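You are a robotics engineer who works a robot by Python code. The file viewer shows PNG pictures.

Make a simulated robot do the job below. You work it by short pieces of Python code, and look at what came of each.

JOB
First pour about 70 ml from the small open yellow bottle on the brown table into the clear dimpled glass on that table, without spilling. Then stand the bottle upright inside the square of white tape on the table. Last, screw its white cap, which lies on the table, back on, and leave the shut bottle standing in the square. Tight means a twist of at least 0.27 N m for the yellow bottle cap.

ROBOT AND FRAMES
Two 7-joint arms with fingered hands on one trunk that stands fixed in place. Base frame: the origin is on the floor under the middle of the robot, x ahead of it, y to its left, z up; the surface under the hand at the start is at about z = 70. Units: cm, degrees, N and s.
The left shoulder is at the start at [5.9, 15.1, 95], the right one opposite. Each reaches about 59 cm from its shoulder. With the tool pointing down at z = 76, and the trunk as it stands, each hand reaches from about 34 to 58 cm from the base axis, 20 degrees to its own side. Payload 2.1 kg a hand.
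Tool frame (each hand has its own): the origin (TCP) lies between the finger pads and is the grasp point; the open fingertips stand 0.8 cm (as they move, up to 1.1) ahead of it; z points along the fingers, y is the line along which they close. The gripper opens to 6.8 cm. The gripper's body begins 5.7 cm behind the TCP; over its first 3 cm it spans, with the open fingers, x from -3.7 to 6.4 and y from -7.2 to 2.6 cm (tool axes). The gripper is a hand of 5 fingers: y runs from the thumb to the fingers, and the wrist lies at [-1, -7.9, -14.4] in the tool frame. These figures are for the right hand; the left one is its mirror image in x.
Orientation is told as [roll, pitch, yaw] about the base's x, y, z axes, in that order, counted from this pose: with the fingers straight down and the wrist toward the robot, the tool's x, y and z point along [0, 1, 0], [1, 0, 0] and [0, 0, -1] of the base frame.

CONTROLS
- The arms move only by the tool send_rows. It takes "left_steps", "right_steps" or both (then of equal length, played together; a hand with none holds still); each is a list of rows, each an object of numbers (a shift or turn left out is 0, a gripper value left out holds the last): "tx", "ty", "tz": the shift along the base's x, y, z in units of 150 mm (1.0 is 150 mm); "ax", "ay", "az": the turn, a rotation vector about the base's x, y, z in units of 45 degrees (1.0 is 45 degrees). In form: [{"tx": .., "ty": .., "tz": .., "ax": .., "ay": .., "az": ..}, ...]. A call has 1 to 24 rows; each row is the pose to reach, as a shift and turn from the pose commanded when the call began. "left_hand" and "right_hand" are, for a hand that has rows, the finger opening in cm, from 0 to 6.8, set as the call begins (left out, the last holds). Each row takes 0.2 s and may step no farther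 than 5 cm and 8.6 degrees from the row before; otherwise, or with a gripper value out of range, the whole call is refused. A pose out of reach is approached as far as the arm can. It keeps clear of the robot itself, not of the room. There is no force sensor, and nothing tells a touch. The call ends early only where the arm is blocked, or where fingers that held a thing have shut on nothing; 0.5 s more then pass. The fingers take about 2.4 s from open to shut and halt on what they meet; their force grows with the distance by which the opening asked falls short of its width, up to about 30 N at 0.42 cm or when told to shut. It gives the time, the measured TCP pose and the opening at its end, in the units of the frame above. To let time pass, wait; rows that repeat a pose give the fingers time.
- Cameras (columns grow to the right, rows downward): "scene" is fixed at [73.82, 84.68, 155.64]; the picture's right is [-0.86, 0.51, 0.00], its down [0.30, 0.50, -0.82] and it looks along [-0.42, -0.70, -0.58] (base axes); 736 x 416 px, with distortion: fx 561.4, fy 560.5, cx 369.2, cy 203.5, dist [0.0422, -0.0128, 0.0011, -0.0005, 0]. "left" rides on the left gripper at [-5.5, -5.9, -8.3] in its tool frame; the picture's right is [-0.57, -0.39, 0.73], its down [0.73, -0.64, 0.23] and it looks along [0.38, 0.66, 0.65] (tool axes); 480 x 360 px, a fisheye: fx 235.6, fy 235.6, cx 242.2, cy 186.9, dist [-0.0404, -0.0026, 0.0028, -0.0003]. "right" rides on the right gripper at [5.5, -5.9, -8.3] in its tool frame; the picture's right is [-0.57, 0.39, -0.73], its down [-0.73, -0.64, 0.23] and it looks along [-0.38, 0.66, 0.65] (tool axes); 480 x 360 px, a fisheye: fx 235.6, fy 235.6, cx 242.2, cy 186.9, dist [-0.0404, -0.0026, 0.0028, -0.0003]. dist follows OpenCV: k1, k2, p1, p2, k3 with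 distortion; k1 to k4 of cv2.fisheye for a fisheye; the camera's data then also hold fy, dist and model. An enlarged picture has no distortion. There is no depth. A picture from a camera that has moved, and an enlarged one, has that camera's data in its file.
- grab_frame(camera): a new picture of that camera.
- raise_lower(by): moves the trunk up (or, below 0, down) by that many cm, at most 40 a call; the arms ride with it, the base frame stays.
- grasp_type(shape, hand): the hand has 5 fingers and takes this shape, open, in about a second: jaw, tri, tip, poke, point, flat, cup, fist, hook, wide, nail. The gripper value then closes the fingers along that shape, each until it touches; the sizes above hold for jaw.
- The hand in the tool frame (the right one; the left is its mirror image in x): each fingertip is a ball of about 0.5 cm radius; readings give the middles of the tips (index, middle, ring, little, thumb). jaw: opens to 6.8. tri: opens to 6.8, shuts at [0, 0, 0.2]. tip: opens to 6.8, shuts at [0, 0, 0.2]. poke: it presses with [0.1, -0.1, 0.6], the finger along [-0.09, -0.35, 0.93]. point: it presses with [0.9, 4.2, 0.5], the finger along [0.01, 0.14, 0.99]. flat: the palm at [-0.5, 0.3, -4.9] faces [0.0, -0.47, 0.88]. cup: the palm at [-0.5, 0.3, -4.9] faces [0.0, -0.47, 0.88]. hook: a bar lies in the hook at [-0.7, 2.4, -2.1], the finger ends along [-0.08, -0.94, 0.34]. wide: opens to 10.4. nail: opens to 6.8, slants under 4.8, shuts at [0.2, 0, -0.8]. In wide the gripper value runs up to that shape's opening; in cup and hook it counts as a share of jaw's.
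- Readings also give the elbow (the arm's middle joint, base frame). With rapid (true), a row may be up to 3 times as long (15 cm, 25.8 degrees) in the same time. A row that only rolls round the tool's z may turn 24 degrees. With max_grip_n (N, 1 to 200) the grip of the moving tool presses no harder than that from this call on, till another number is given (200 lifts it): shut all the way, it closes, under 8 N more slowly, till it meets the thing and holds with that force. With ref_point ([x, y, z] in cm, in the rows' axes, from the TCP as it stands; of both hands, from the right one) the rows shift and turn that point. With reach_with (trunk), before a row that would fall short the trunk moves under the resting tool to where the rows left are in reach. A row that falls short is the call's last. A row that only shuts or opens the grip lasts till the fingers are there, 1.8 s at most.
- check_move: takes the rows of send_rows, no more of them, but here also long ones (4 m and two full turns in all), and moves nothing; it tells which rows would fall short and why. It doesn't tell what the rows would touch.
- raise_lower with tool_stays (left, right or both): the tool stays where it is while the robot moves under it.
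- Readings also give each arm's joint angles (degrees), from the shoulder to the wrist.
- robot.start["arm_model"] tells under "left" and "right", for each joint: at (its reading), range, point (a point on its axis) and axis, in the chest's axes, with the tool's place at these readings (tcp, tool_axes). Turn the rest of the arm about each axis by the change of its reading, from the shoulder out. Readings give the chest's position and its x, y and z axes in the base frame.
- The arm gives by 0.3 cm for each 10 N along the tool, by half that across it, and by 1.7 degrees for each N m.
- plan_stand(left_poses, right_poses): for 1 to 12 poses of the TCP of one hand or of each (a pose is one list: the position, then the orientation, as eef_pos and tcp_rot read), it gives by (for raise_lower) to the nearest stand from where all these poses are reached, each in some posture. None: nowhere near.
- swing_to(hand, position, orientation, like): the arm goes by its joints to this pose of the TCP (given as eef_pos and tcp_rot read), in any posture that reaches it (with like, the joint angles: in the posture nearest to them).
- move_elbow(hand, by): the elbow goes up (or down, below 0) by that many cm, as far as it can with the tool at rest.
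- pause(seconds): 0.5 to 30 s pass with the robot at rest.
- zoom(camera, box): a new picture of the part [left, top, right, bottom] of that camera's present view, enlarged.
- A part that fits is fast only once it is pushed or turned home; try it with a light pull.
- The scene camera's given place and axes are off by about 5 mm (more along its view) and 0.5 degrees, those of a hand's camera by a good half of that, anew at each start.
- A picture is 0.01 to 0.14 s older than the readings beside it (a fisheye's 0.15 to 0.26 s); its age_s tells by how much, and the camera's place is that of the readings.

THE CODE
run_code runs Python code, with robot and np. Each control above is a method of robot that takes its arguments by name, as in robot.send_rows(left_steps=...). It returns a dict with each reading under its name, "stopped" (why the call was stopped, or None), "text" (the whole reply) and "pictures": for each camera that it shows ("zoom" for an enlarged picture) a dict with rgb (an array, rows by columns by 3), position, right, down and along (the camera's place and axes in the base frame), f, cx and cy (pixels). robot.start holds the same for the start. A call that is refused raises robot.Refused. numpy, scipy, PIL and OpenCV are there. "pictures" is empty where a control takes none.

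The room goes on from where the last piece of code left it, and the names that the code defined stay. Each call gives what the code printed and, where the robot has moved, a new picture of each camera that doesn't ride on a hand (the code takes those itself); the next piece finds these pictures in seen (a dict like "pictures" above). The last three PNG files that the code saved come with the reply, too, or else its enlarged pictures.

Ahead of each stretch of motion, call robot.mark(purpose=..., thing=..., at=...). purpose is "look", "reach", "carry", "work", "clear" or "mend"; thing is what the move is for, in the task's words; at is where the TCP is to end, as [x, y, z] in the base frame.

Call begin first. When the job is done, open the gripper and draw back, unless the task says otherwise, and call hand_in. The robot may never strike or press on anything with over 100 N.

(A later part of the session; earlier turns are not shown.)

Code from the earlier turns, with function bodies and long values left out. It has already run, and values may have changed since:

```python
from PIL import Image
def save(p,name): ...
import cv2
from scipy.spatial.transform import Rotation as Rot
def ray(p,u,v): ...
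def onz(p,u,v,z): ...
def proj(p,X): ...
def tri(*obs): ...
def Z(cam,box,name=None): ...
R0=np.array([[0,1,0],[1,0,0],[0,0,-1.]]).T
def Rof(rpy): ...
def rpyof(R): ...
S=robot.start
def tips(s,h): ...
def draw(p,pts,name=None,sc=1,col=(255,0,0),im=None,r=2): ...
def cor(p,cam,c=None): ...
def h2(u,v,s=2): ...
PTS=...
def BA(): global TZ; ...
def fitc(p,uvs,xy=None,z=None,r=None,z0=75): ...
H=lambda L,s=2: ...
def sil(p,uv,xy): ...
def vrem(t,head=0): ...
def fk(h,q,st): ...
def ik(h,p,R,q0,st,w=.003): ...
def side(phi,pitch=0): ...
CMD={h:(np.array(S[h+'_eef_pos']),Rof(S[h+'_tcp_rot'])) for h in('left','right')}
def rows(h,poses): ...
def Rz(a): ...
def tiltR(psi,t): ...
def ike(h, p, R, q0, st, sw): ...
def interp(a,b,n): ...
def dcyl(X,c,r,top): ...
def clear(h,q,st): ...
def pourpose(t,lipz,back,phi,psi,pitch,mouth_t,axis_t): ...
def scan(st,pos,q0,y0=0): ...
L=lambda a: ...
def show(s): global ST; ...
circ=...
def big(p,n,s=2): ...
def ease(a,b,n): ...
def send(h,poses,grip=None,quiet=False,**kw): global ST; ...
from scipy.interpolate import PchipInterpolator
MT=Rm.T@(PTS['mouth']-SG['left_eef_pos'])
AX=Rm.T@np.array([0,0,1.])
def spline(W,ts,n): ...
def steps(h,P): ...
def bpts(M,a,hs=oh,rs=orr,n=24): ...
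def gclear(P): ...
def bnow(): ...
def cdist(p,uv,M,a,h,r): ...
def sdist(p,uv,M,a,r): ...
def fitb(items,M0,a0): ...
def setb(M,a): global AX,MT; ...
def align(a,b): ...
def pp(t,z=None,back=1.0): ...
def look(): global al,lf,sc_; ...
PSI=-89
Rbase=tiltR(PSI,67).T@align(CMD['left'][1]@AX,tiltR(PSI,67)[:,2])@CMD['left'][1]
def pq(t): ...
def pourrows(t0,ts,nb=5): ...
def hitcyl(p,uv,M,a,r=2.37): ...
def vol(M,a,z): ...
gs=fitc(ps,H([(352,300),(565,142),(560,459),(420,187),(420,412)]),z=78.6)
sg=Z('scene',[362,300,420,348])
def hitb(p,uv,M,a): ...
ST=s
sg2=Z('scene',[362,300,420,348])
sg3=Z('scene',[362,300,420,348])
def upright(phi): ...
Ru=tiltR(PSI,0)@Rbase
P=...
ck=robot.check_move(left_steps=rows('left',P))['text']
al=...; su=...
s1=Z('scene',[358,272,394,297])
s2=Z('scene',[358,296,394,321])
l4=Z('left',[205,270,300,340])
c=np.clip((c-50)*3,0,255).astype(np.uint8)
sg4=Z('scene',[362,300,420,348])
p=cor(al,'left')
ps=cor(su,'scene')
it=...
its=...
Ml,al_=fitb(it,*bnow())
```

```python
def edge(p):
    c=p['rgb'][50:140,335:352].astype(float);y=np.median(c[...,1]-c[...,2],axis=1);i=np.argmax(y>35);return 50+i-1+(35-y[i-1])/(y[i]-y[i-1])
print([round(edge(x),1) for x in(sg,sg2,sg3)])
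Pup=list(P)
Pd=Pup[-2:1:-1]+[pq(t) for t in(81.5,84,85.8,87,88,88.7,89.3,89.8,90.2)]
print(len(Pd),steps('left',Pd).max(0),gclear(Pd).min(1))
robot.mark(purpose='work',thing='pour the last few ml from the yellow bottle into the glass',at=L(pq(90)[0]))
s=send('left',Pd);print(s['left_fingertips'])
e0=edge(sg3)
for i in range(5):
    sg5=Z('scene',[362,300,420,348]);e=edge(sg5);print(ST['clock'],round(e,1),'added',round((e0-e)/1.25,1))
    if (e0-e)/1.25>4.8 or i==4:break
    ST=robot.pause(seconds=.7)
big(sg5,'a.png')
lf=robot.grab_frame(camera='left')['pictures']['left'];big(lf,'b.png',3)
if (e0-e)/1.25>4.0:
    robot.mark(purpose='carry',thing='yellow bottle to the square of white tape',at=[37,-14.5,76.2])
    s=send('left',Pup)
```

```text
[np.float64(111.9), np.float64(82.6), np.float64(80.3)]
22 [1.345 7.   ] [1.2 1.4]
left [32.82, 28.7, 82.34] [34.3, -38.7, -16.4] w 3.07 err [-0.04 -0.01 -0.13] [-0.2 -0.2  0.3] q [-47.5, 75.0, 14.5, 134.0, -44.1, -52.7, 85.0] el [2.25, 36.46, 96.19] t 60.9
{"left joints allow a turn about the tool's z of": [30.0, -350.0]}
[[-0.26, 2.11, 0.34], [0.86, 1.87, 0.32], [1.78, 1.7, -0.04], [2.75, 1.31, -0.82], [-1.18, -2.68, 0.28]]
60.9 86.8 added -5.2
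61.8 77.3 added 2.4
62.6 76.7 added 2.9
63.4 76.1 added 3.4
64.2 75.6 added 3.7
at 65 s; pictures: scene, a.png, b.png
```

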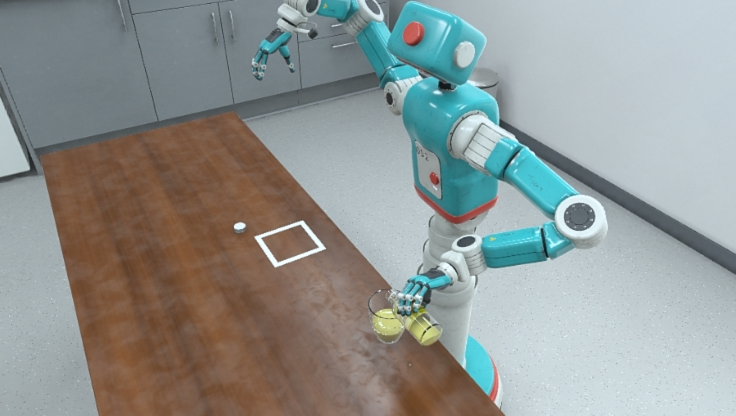

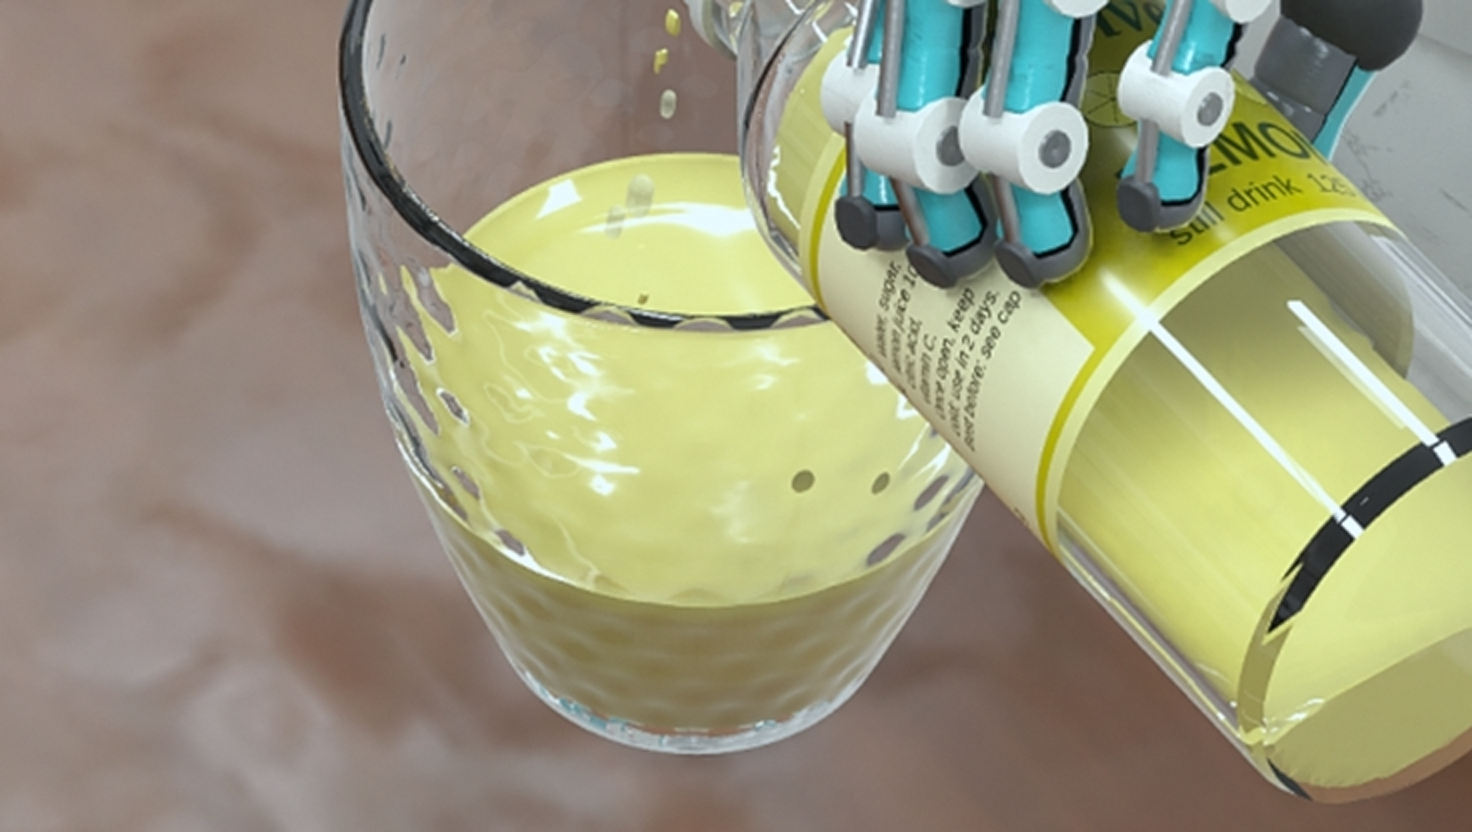

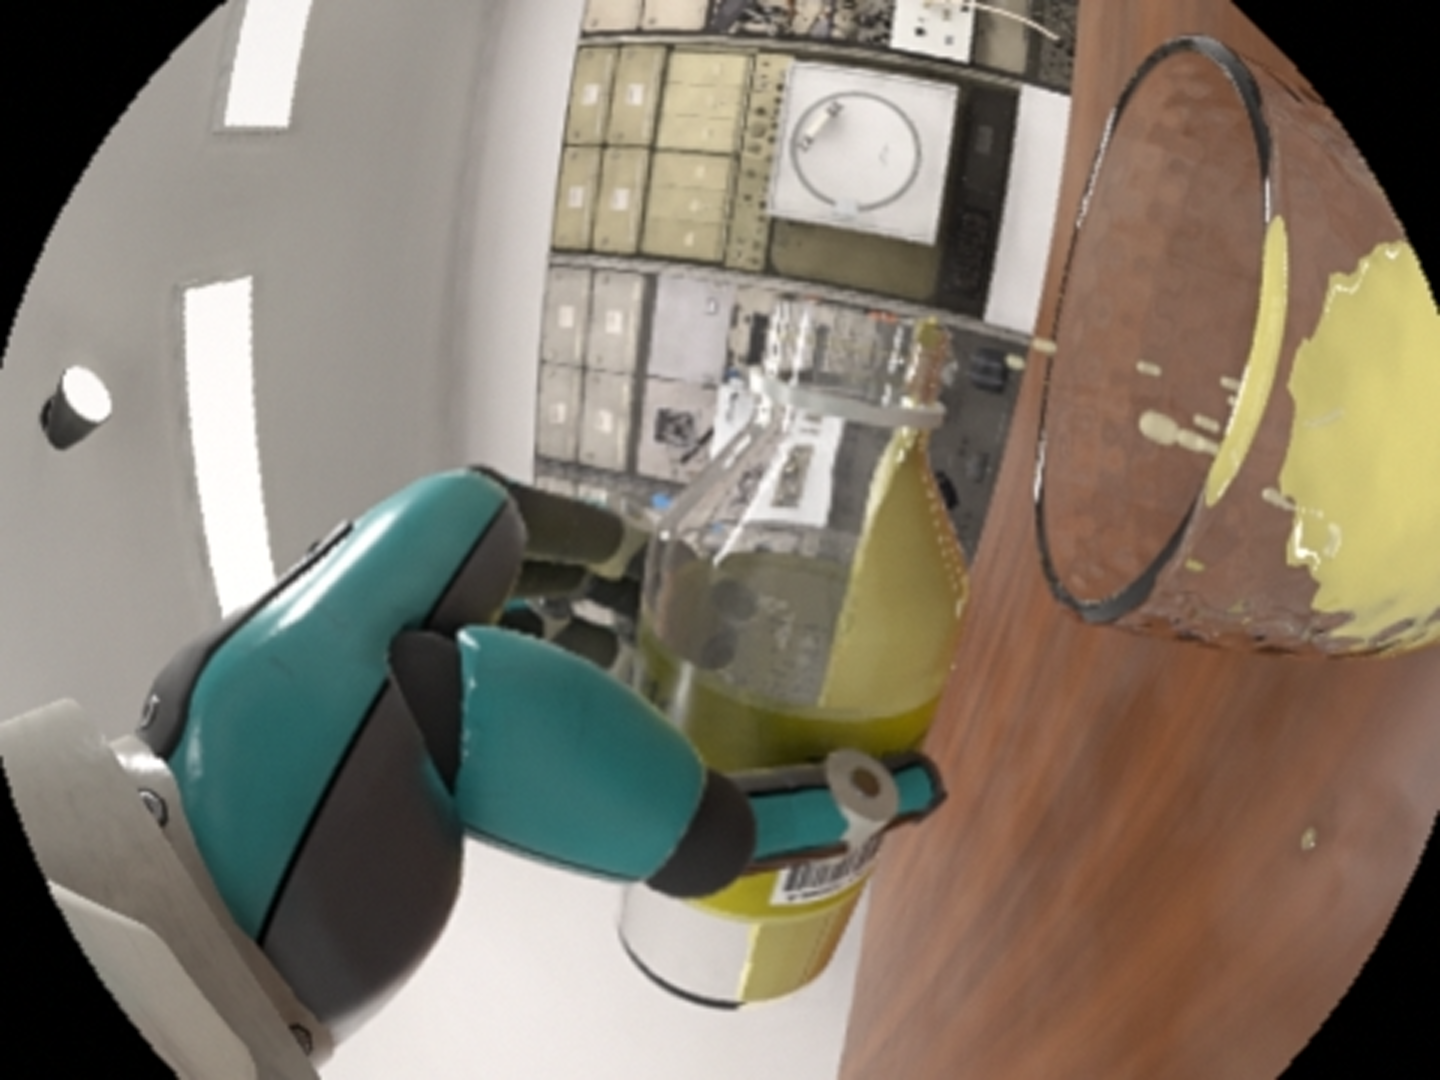

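```python
sg6=Z('scene',[362,300,420,348]);print('added',(e0-edge(sg6))/1.25)
SQ=np.array([37.1,-14.9]);Rs=Rz(-28)@Rbase
pset=np.array([*SQ,70.1+12.1])-Rs@MT;print(pset)
Pa=[pq(t) for t in(88,83.5,77,69.5,62,54.5,47)]
W=[Pa[-1],(Pa[-1][0]+[2.0,-.6,3.8],tiltR(PSI,20)@Rbase),(np.array([38,19,88.]),tiltR(PSI,4)@Rbase),(np.array([38.3,3,86.5]),Rz(-14)@Rbase),(pset+[.3,3.5,4.5],Rz(-26)@Rbase),(pset+[0,0,1.2],Rs)]
R1=Rbase;Y=np.array([np.r_[p,Rot.from_matrix(R@R1.T).as_rotvec()] for p,R in [Pa[-2]]+W+[W[-1]]])
f=PchipInterpolator([-1,0,3.6,6.8,10.6,14.2,17,18],Y)
Pc=Pa+[(y[:3],Rot.from_rotvec(y[3:]).as_matrix()@R1) for y in f(np.arange(1,18))]
st_=steps('left',Pc);print(st_.round(1).T,gclear(Pc));ck=robot.check_move(left_steps=rows('left',Pc))['text'];print(ck)
q=np.array(ST['left_joint angles']);cs=[]
for p,R in Pc[::2]+Pc[-1:]: q,e=ik('left',p,R,q,ST);cs.append(clear('left',q,ST))
print(q.round(),np.min(cs,0))
if ck.startswith('every') and gclear(Pc).min()>.9 and st_[:,0].max()<5 and st_[:,1].max()<8.6 and np.min(cs)>8:
    robot.mark(purpose='carry',thing='yellow bottle to the square of white tape',at=L(pset))
    s=send('left',Pc);print(s['left_fingertips'])
    al=Z('left',[170,100,350,335]);big(al,'a.png')
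    su=Z('scene',[245,195,345,270]);draw(cor(su,'scene'),bpts(*bnow(),[0,12.1],[2.37,1.19]),'b.png',2)
    big(Z('scene',[340,280,470,385]),'c.png')
```

```text
added 3.7876363636363637
[ 37.521 -14.707  75.938]
[[0.1 0.2 0.2 0.1 0.3 0.4 0.5 0.8 1.4 1.4 1.2 2.5 3.5 3.4 3.9 4.4 4.5 4.3 4.8 4.8 3.7 2.4 2.  0.9]
 [2.2 4.5 6.5 7.5 7.5 7.5 7.5 7.8 7.9 7.4 6.3 6.1 5.1 2.8 2.8 4.5 4.9 3.9 4.  3.7 2.5 1.1 0.8 0.3]] [[ 1.3  1.2  1.3  1.7  2.2  2.1  2.2  2.2  2.5  2.4  2.2  2.5  3.2  3.6  4.3  7.2 11.  14.9 19.2 23.4 26.5 28.3 29.7 30.3]
 [ 2.9  2.7  2.5  2.1  1.6  1.4  1.6  2.6  3.3  3.9  3.8  4.   4.5  4.8  6.4  7.7  9.  10.8 13.5 16.7 19.4 21.1 22.5 23.1]]
every row is in reach
left fingertips at the last pose, as now bent (base frame): [[39.6, -14.6, 77.7], [39.5, -14.2, 76.8], [39.4, -13.6, 75.9], [38.9, -12.5, 75.2], [34.9, -15.9, 77.4]]
[ 22.  -5. -48.  82. -34. -19. 107.] [12.983  9.693]
left [37.5, -14.84, 77.02] [-66.8, -13.8, 13.0] w 3.09 err [-0.02 -0.13 -0.12] [ 0.1 -0.1  0.1] q [25.2, -1.3, -53.7, 83.2, -40.0, -23.0, 118.7] el [13.28, 12.55, 80.66] t 70.1
{"left joints allow a turn about the tool's z of": [20.0, -60.0]}
[[-0.26, 2.11, 0.34], [0.86, 1.87, 0.32], [1.82, 1.66, 0.04], [2.75, 1.31, -0.82], [-1.14, -2.74, 0.17]]
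at 70 s; pictures: scene, a.png, b.png, c.png
```

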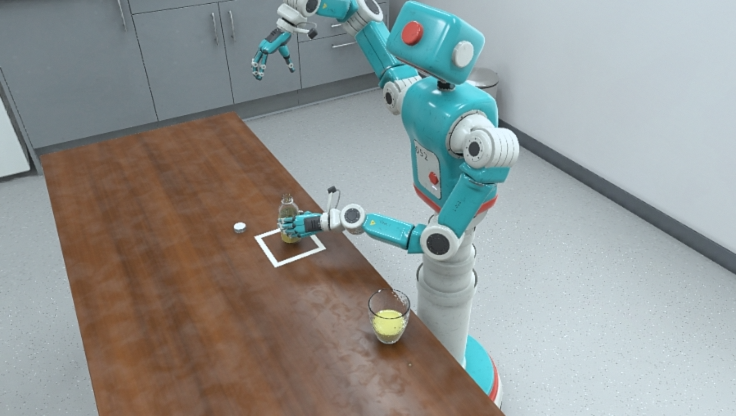

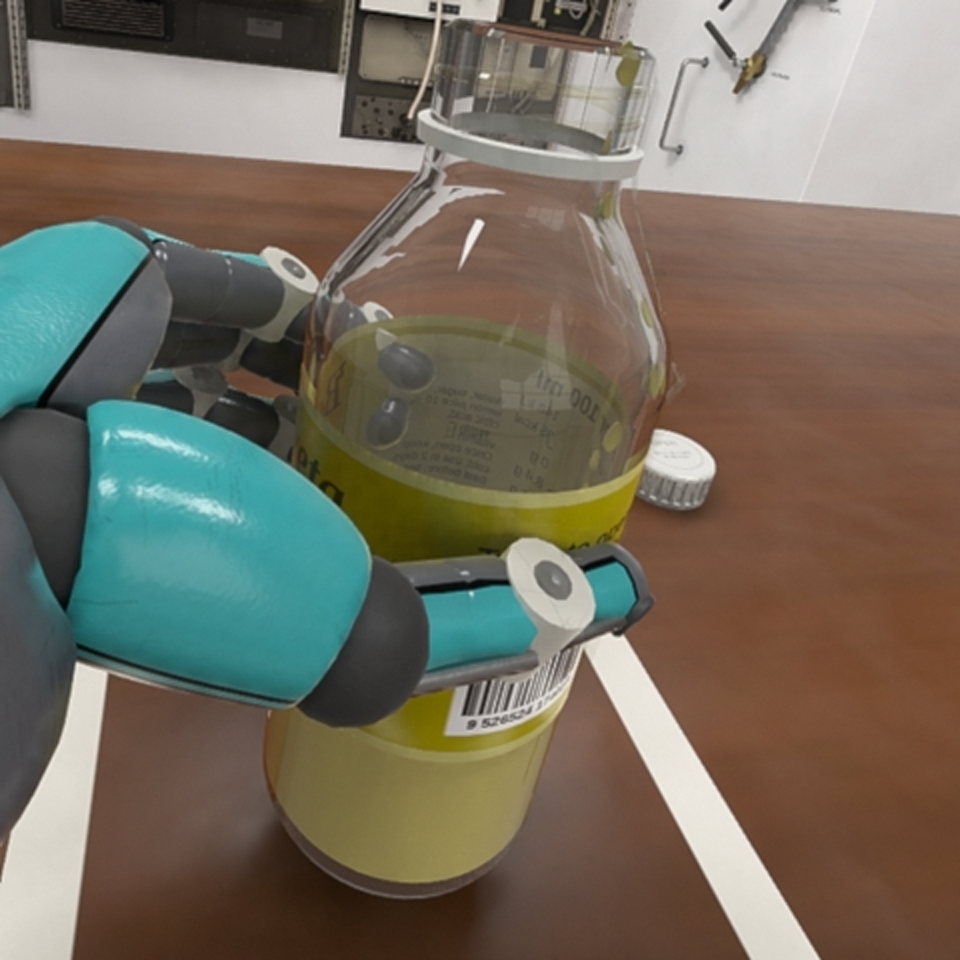

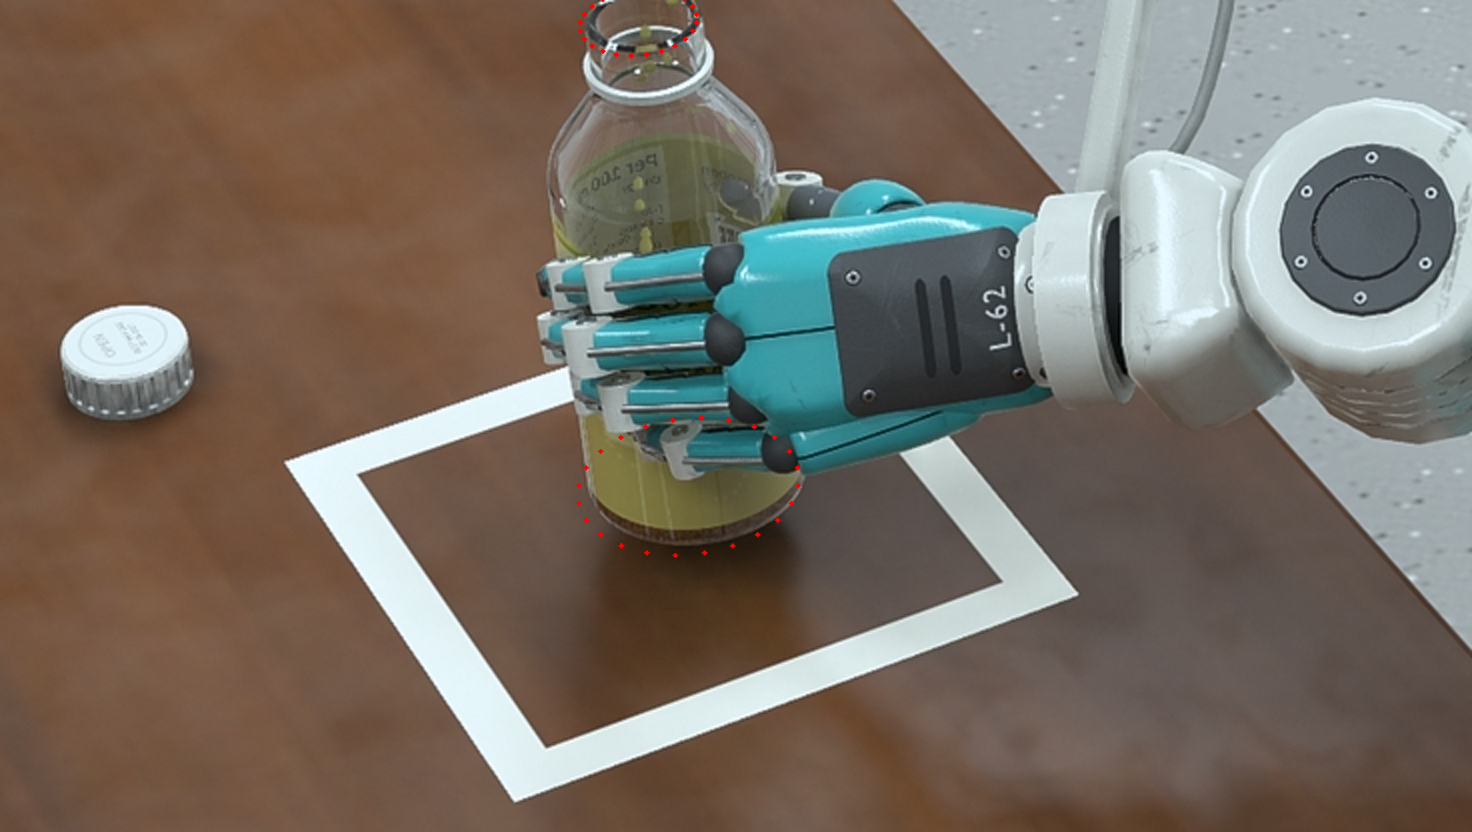

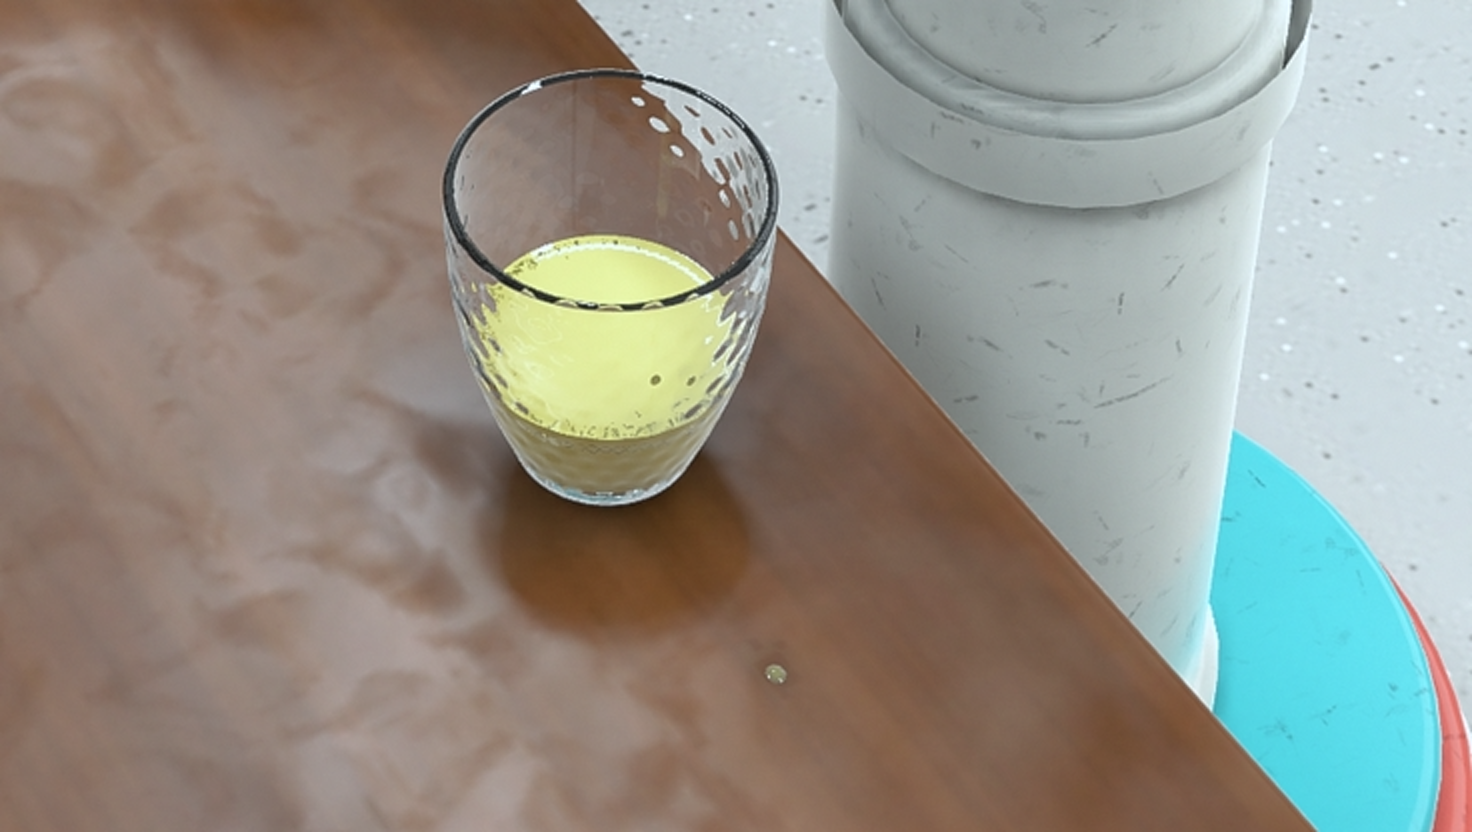

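```python
p=cor(al,'left');ps=cor(su,'scene')
it=[(p,H([(444,28),(462,18),(655,58),(625,56),(540,43)]),12.1,1.19),(p,H([(419,134),(470,160),(540,174),(595,181),(628,179),(639,172)]),10.83,1.32),(p,H([(271,805),(303,858),(360,891),(420,898),(475,882)]),.1,2.36),(p,H([(535,785),(631,525),(297,410),(265,730)]),None,2.37)]
its=[(ps,H([(585,24),(700,18),(640,53)]),12.1,1.19),(ps,H([(592,500),(630,535),(690,546),(750,534),(797,497)]),.1,2.36),(ps,H([(551,215),(581,430),(780,190)]),None,2.37)]
fitb(its,*bnow());fitb(it,*bnow());M,a=fitb(it+its,*bnow());setb(M,a)
Rs=align(CMD['left'][1]@AX,np.array([0,0,1.]))@CMD['left'][1]
pset=np.array([*SQ,70.05+12.05])-Rs@MT;print(pset)
s=send('left',ease(CMD['left'],(pset,Rs),4));print(s['left_fingertips'])
al=Z('left',[170,100,350,335]);big(al,'a.png')
su=Z('scene',[245,185,345,260]);draw(cor(su,'scene'),bpts(*bnow(),[0,12.1],[2.37,1.19]),'b.png',2)
rr=Z('right',[30,110,170,230]);draw(cor(rr,'right'),bpts(*bnow(),[0,12.1],[2.37,1.19]),'c.png',2)
```

```text
M [ 36.96 -15.04  83.31] a [0.014 0.    1.   ] tilt 0.8 psi 0.6 rms 0.017
M [ 37.11 -14.98  83.2 ] a [ 0.004 -0.006  1.   ] tilt 0.4 psi -53.1 rms 0.03
M [ 36.95 -14.95  83.27] a [-0.001 -0.002  1.   ] tilt 0.1 psi -122.1 rms 0.075
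MT [-5.697  0.951 -2.461] AX [-0.894  0.237 -0.381]
[ 37.64  -14.805  75.845]
left [37.72, -14.75, 75.86] [-66.8, -13.9, 13.0] w 3.09 err [0.08 0.05 0.01] [ 0.1 -0.2  0.1] q [26.4, -0.7, -55.3, 79.7, -46.8, -21.6, 127.7] el [13.22, 12.65, 80.68] t 72.3
{"left joints allow a turn about the tool's z of": [10.0, -90.0]}
[[-0.26, 2.11, 0.34], [0.86, 1.87, 0.32], [1.82, 1.66, 0.04], [2.75, 1.31, -0.82], [-1.14, -2.74, 0.17]]
at 72 s; pictures: scene, a.png, b.png, c.png
```

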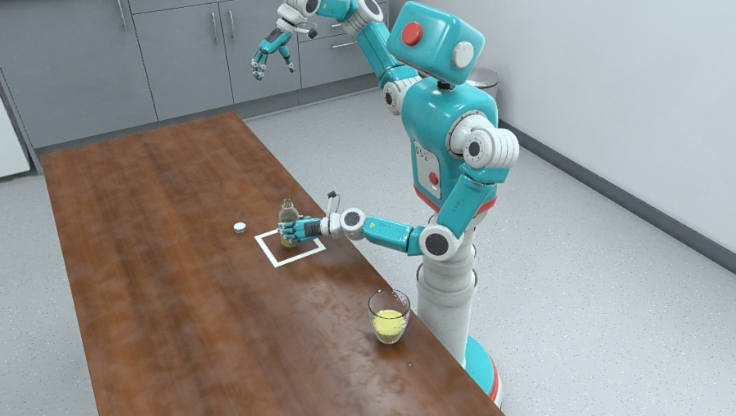

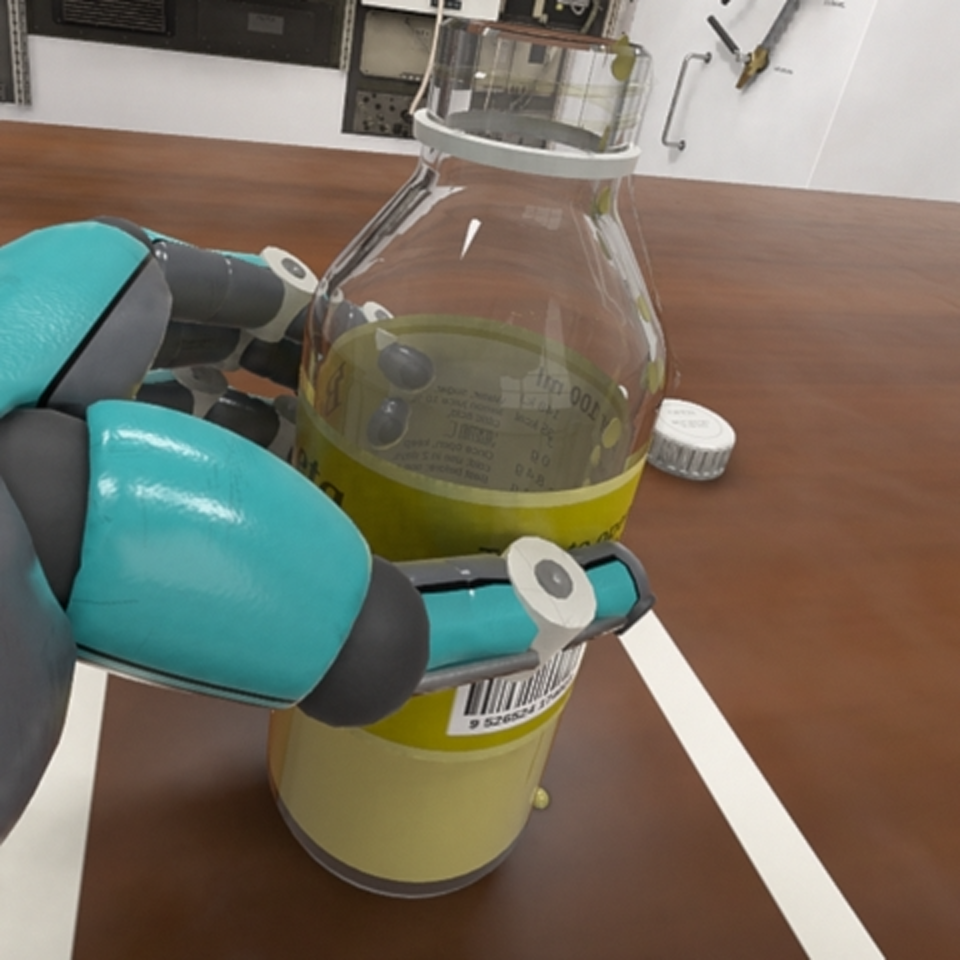

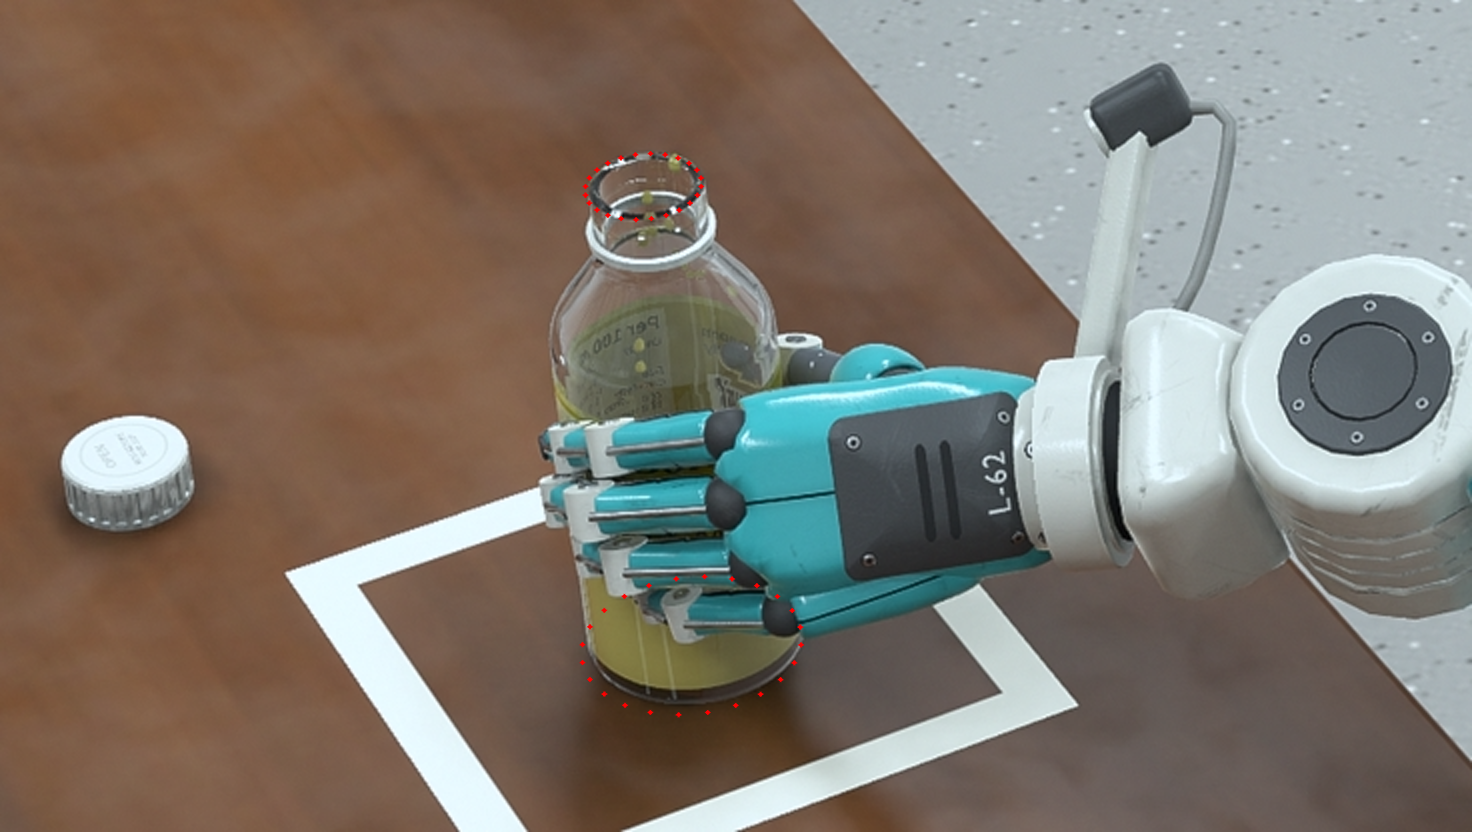

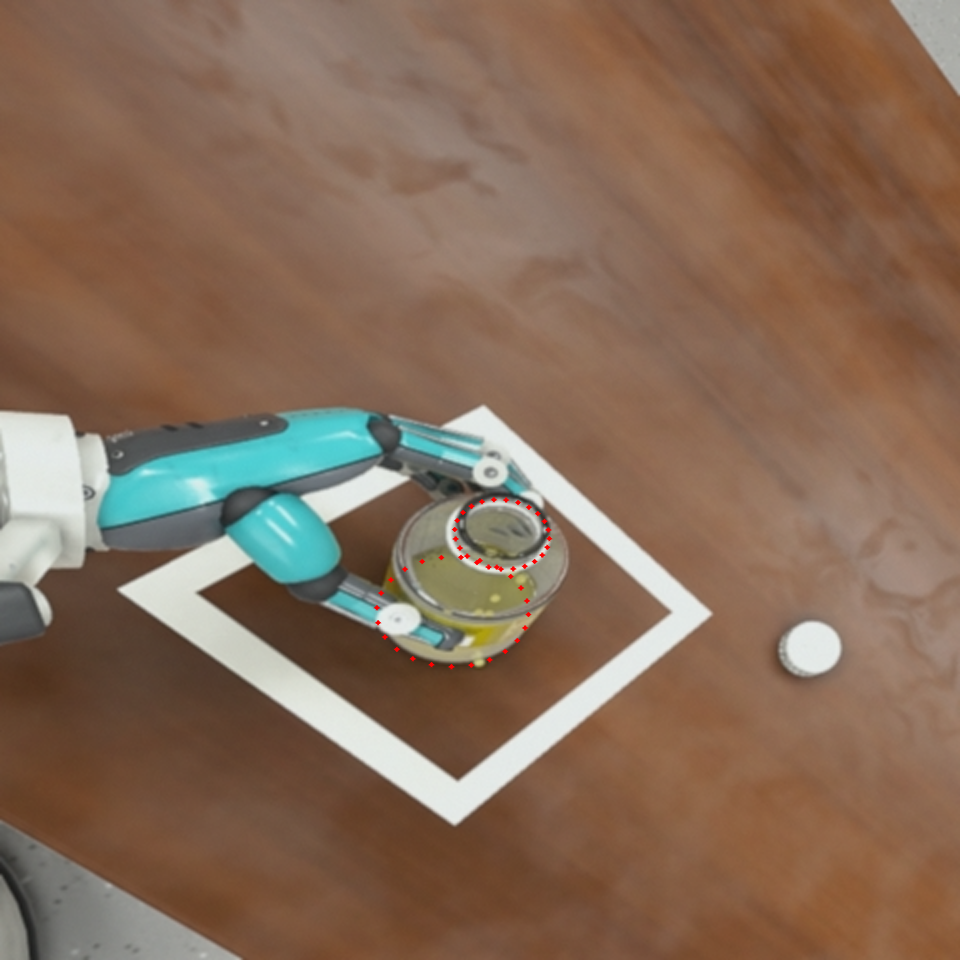

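```python
Rh=side(-74,13);ph=np.array([37.1,-14.85,76.0])+np.array([np.cos(np.radians(-74)),np.sin(np.radians(-74)),0])*.7
low=(CMD['left'][0]-[0,0,.08],CMD['left'][1])
P=[low]*4+ease(low,(ph,Rh),5)
ck=robot.check_move(left_steps=rows('left',P))['text'];print(ck)
if ck.startswith('every'):
    robot.mark(purpose='clear',thing='yellow bottle',at=L(ph))
    s=send('left',P,grip=6.8)
CAP=PTS['cap'].copy()
for yaw in (0,20,35):
    Rc=Rz(yaw)@R0
    for sw in (60,80):
        q,e=ike('right',np.array([CAP[0],CAP[1],71.]),Rc,np.array([65,45,-70,60,60,-40,20.]),ST,sw);print(yaw,sw,q.round(),round(e,2),fk('right',q,ST)[2][3].round())
q,e=ike('right',np.array([CAP[0],CAP[1],77.]),Rz(15)@R0,np.array([65,45,-70,60,60,-40,20.]),ST,70);qr=q
q0=np.array(ST['right_joint angles'])
for t in np.linspace(0,1,9):
    x,R,P_=fk('right',q0+(q-q0)*t,ST);print(x.round(1),R[:,2].round(1),P_[[3,5]].round().tolist())
al=Z('left',[170,100,350,335]);big(al,'a.png')
su=Z('scene',[265,192,325,252]);big(su,'b.png')
rr=Z('right',[75,155,125,205]);big(rr,'c.png')
```

```text
every row is in reach
left fingertips at the last pose, as now bent (base frame): [[39.4, -15.3, 76.1], [39.1, -15.1, 75.1], [38.8, -14.8, 74.2], [38.2, -13.8, 73.4], [34.8, -16.7, 77.0]]
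left [37.27, -15.63, 75.91] [-77.1, 0.0, 16.0] w 6.21 err [-0.02 -0.11 -0.09] [-0.1 -0.   0. ] q [26.7, -2.0, -56.4, 77.3, -47.1, -21.1, 145.6] el [13.56, 11.82, 80.72] t 76.8
{"left joints allow a turn about the tool's z of": [0.0, -150.0]}
0 60 [ 48.  40. -40.  64.  45. -48.  12.] 0.0 [ 18. -28.  89.]
0 80 [ 59.  47. -64.  64.  55. -40.  22.] 0.0 [ 19. -29.  91.]
20 60 [ 52.  39. -40.  53.  69. -48. -26.] 0.0 [ 19. -28.  90.]
20 80 [ 61.  45. -64.  53.  85. -39. -23.] 0.0 [ 19. -29.  92.]
35 60 [ 60.  36. -44.  36.  86. -53. -56.] 0.0 [ 21. -26.  91.]
35 80 [ 66.  39. -66.  36. 106. -47. -57.] 0.0 [ 21. -27.  92.]
[ 32.4 -24.9 108.6] [-0.  0. -1.] [[7.0, -32.0, 115.0], [25.0, -26.0, 123.0]]
[ 34.6 -24.  110.8] [ 0.2  0.7 -0.7] [[6.0, -34.0, 112.0], [24.0, -32.0, 121.0]]
[ 36.9 -26.8 114.8] [ 0.4  0.9 -0. ] [[6.0, -36.0, 108.0], [24.0, -37.0, 117.0]]
[ 39.3 -33.7 116.5] [0.5 0.6 0.6] [[6.0, -37.0, 105.0], [25.0, -40.0, 112.0]]
[ 41.9 -41.6 112.8] [ 0.6 -0.1  0.8] [[8.0, -37.0, 101.0], [27.0, -42.0, 106.0]]
[ 44.7 -46.  103.7] [ 0.6 -0.6  0.4] [[10.0, -36.0, 98.0], [29.0, -41.0, 101.0]]
[ 47.1 -44.2  92.4] [ 0.6 -0.8 -0.3] [[12.0, -35.0, 95.0], [32.0, -38.0, 97.0]]
[ 47.7 -36.6  82.6] [ 0.4 -0.5 -0.8] [[15.0, -33.0, 94.0], [35.0, -34.0, 93.0]]
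[ 45.8 -25.9  77. ] [-0.  0. -1.] [[18.0, -31.0, 93.0], [38.0, -29.0, 91.0]]
at 77 s; pictures: scene, a.png, b.png, c.png
```

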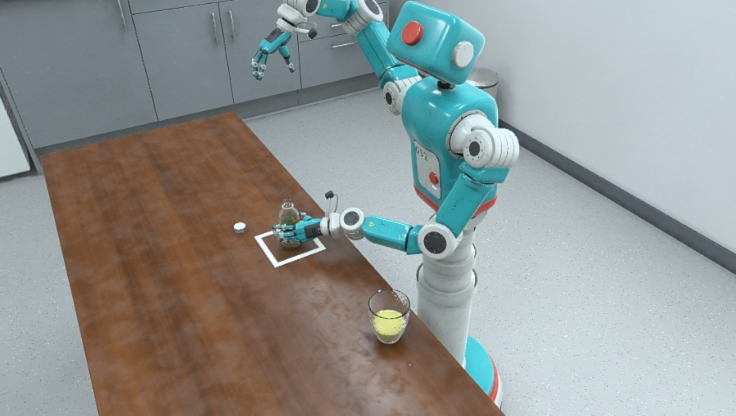

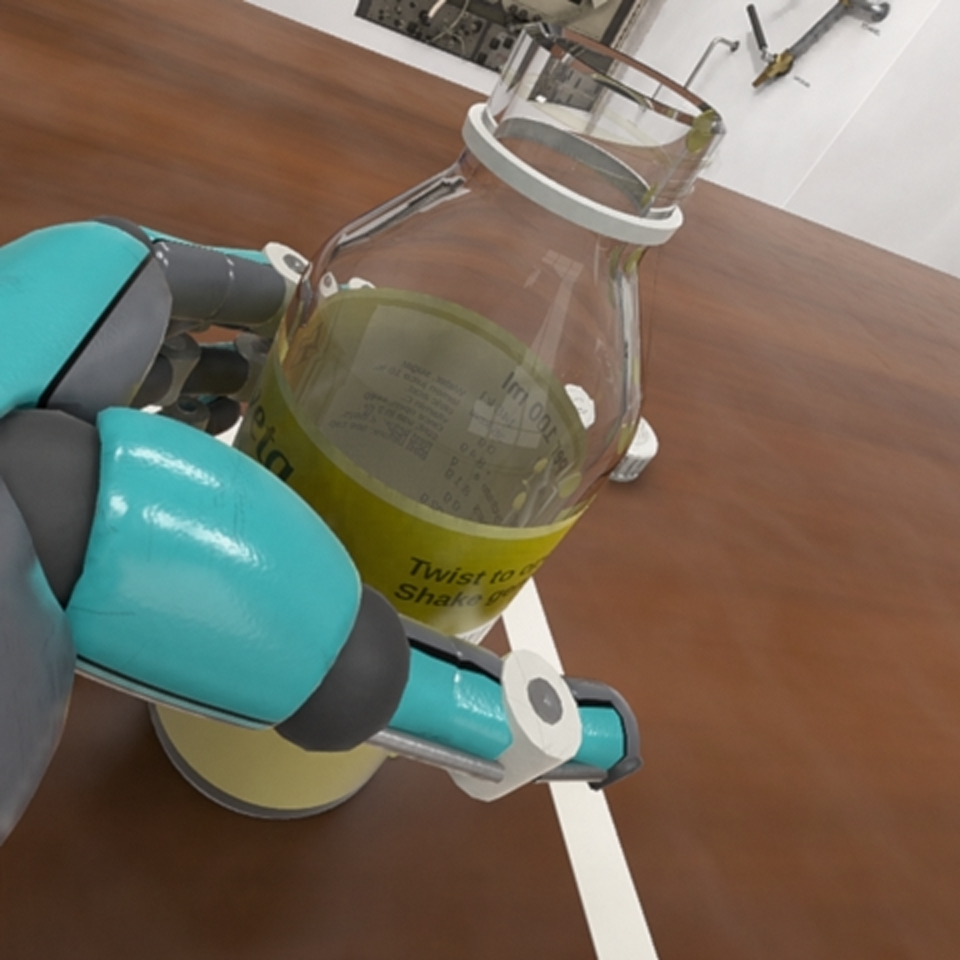

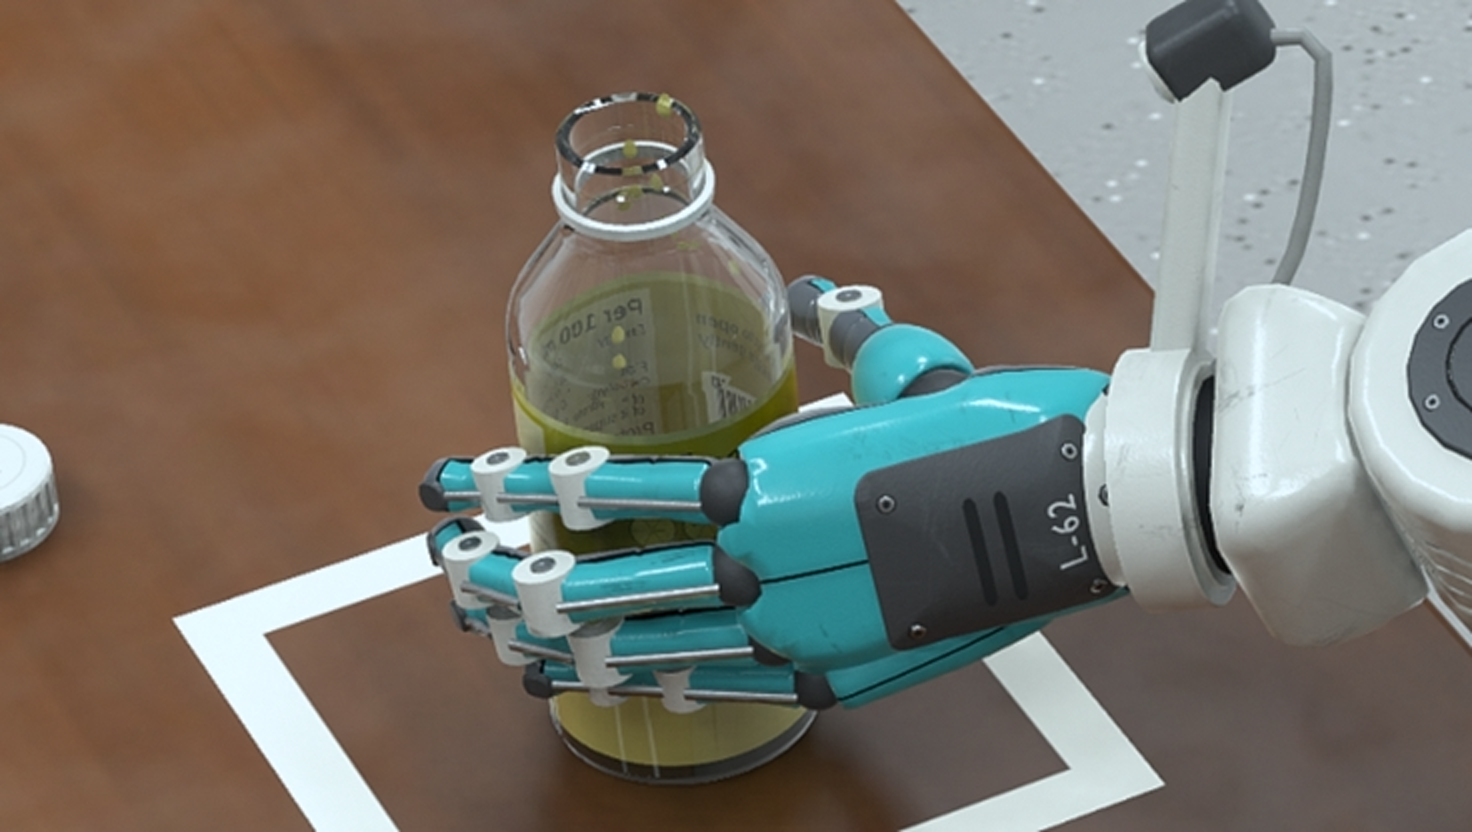

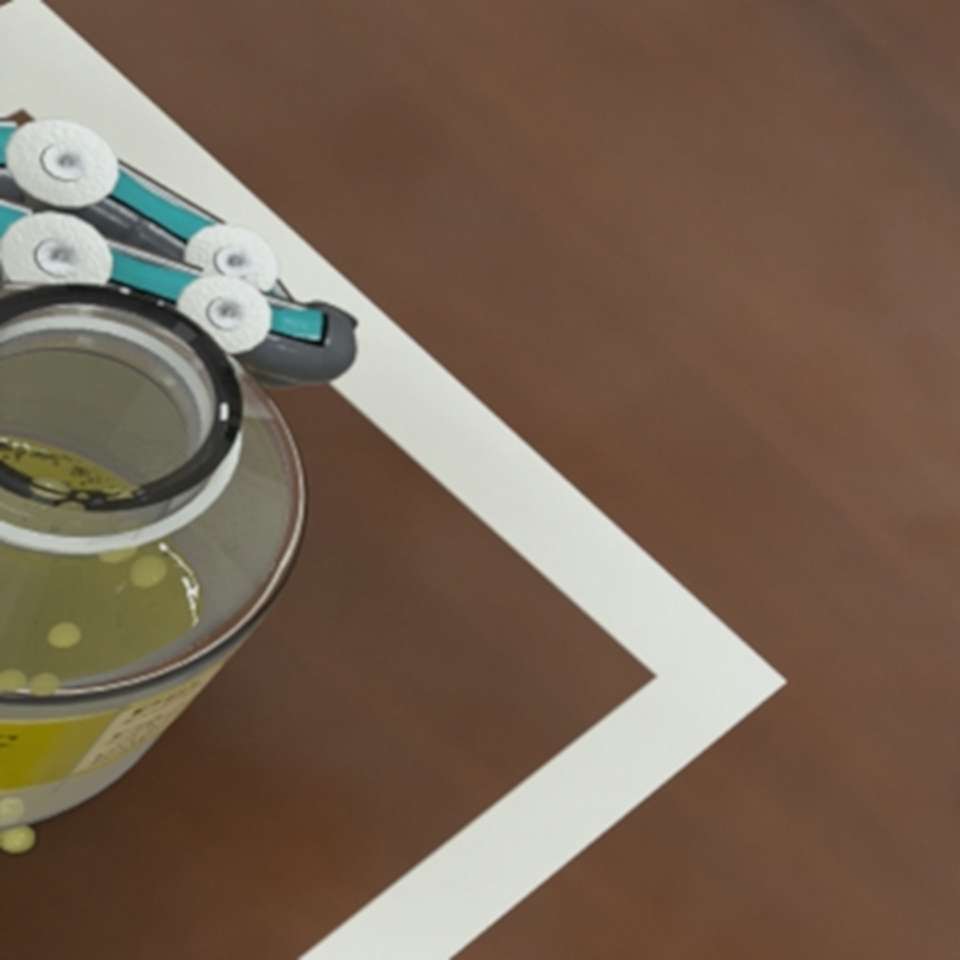

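```python
rr=Z('right',[55,155,105,205])
robot.mark(purpose='reach',thing='white cap',at=[45.76,-25.9,71.1])
Rc=Rz(15)@R0;hov=np.array([CAP[0],CAP[1],75.5])
q,e=ike('right',hov,Rc,qr,ST,72)
s=robot.grasp_type(shape='tri',hand='right');print(s['right_fingertips'])
try:
    s=robot.swing_to(hand='right',position=L(hov),orientation=L(rpyof(Rc)),like=L(q));show(s);CMD['right']=(hov,Rc)
except robot.Refused as ex: print('refused',ex)
r1=robot.grab_frame(camera='right')['pictures']['right'];draw(cor(r1,'right'),np.r_[circ(CAP,1.4,CAP[2]),tips(ST,'right')],'a.png',3)
sh=Z('scene',[200,170,320,255]);draw(cor(sh,'scene'),tips(ST,'right'),'b.png',2)
big(rr,'c.png')
```

```text
[[0.52, 3.8, 0.23], [-0.65, 3.94, 0.36], [-1.68, -0.4, -3.49], [-2.3, -0.63, -3.66], [0.06, -3.98, 0.13]]
left [37.28, -15.62, 75.89] [-77.0, 0.0, 16.0] w 6.21 q [26.6, -1.9, -56.5, 77.5, -47.2, -21.2, 145.5] el [13.4, 12.48, 80.94]
right [45.8, -25.95, 75.45] [0.3, 0.1, 14.9] w 6.46 q [58.0, 50.5, -52.1, 70.0, 68.2, -49.4, -3.8] el [17.83, -30.71, 92.51]
t 82.0 stopped None chest [3.48, -0.17, 101.27]
at 82 s; pictures: scene, a.png, b.png, c.png
```

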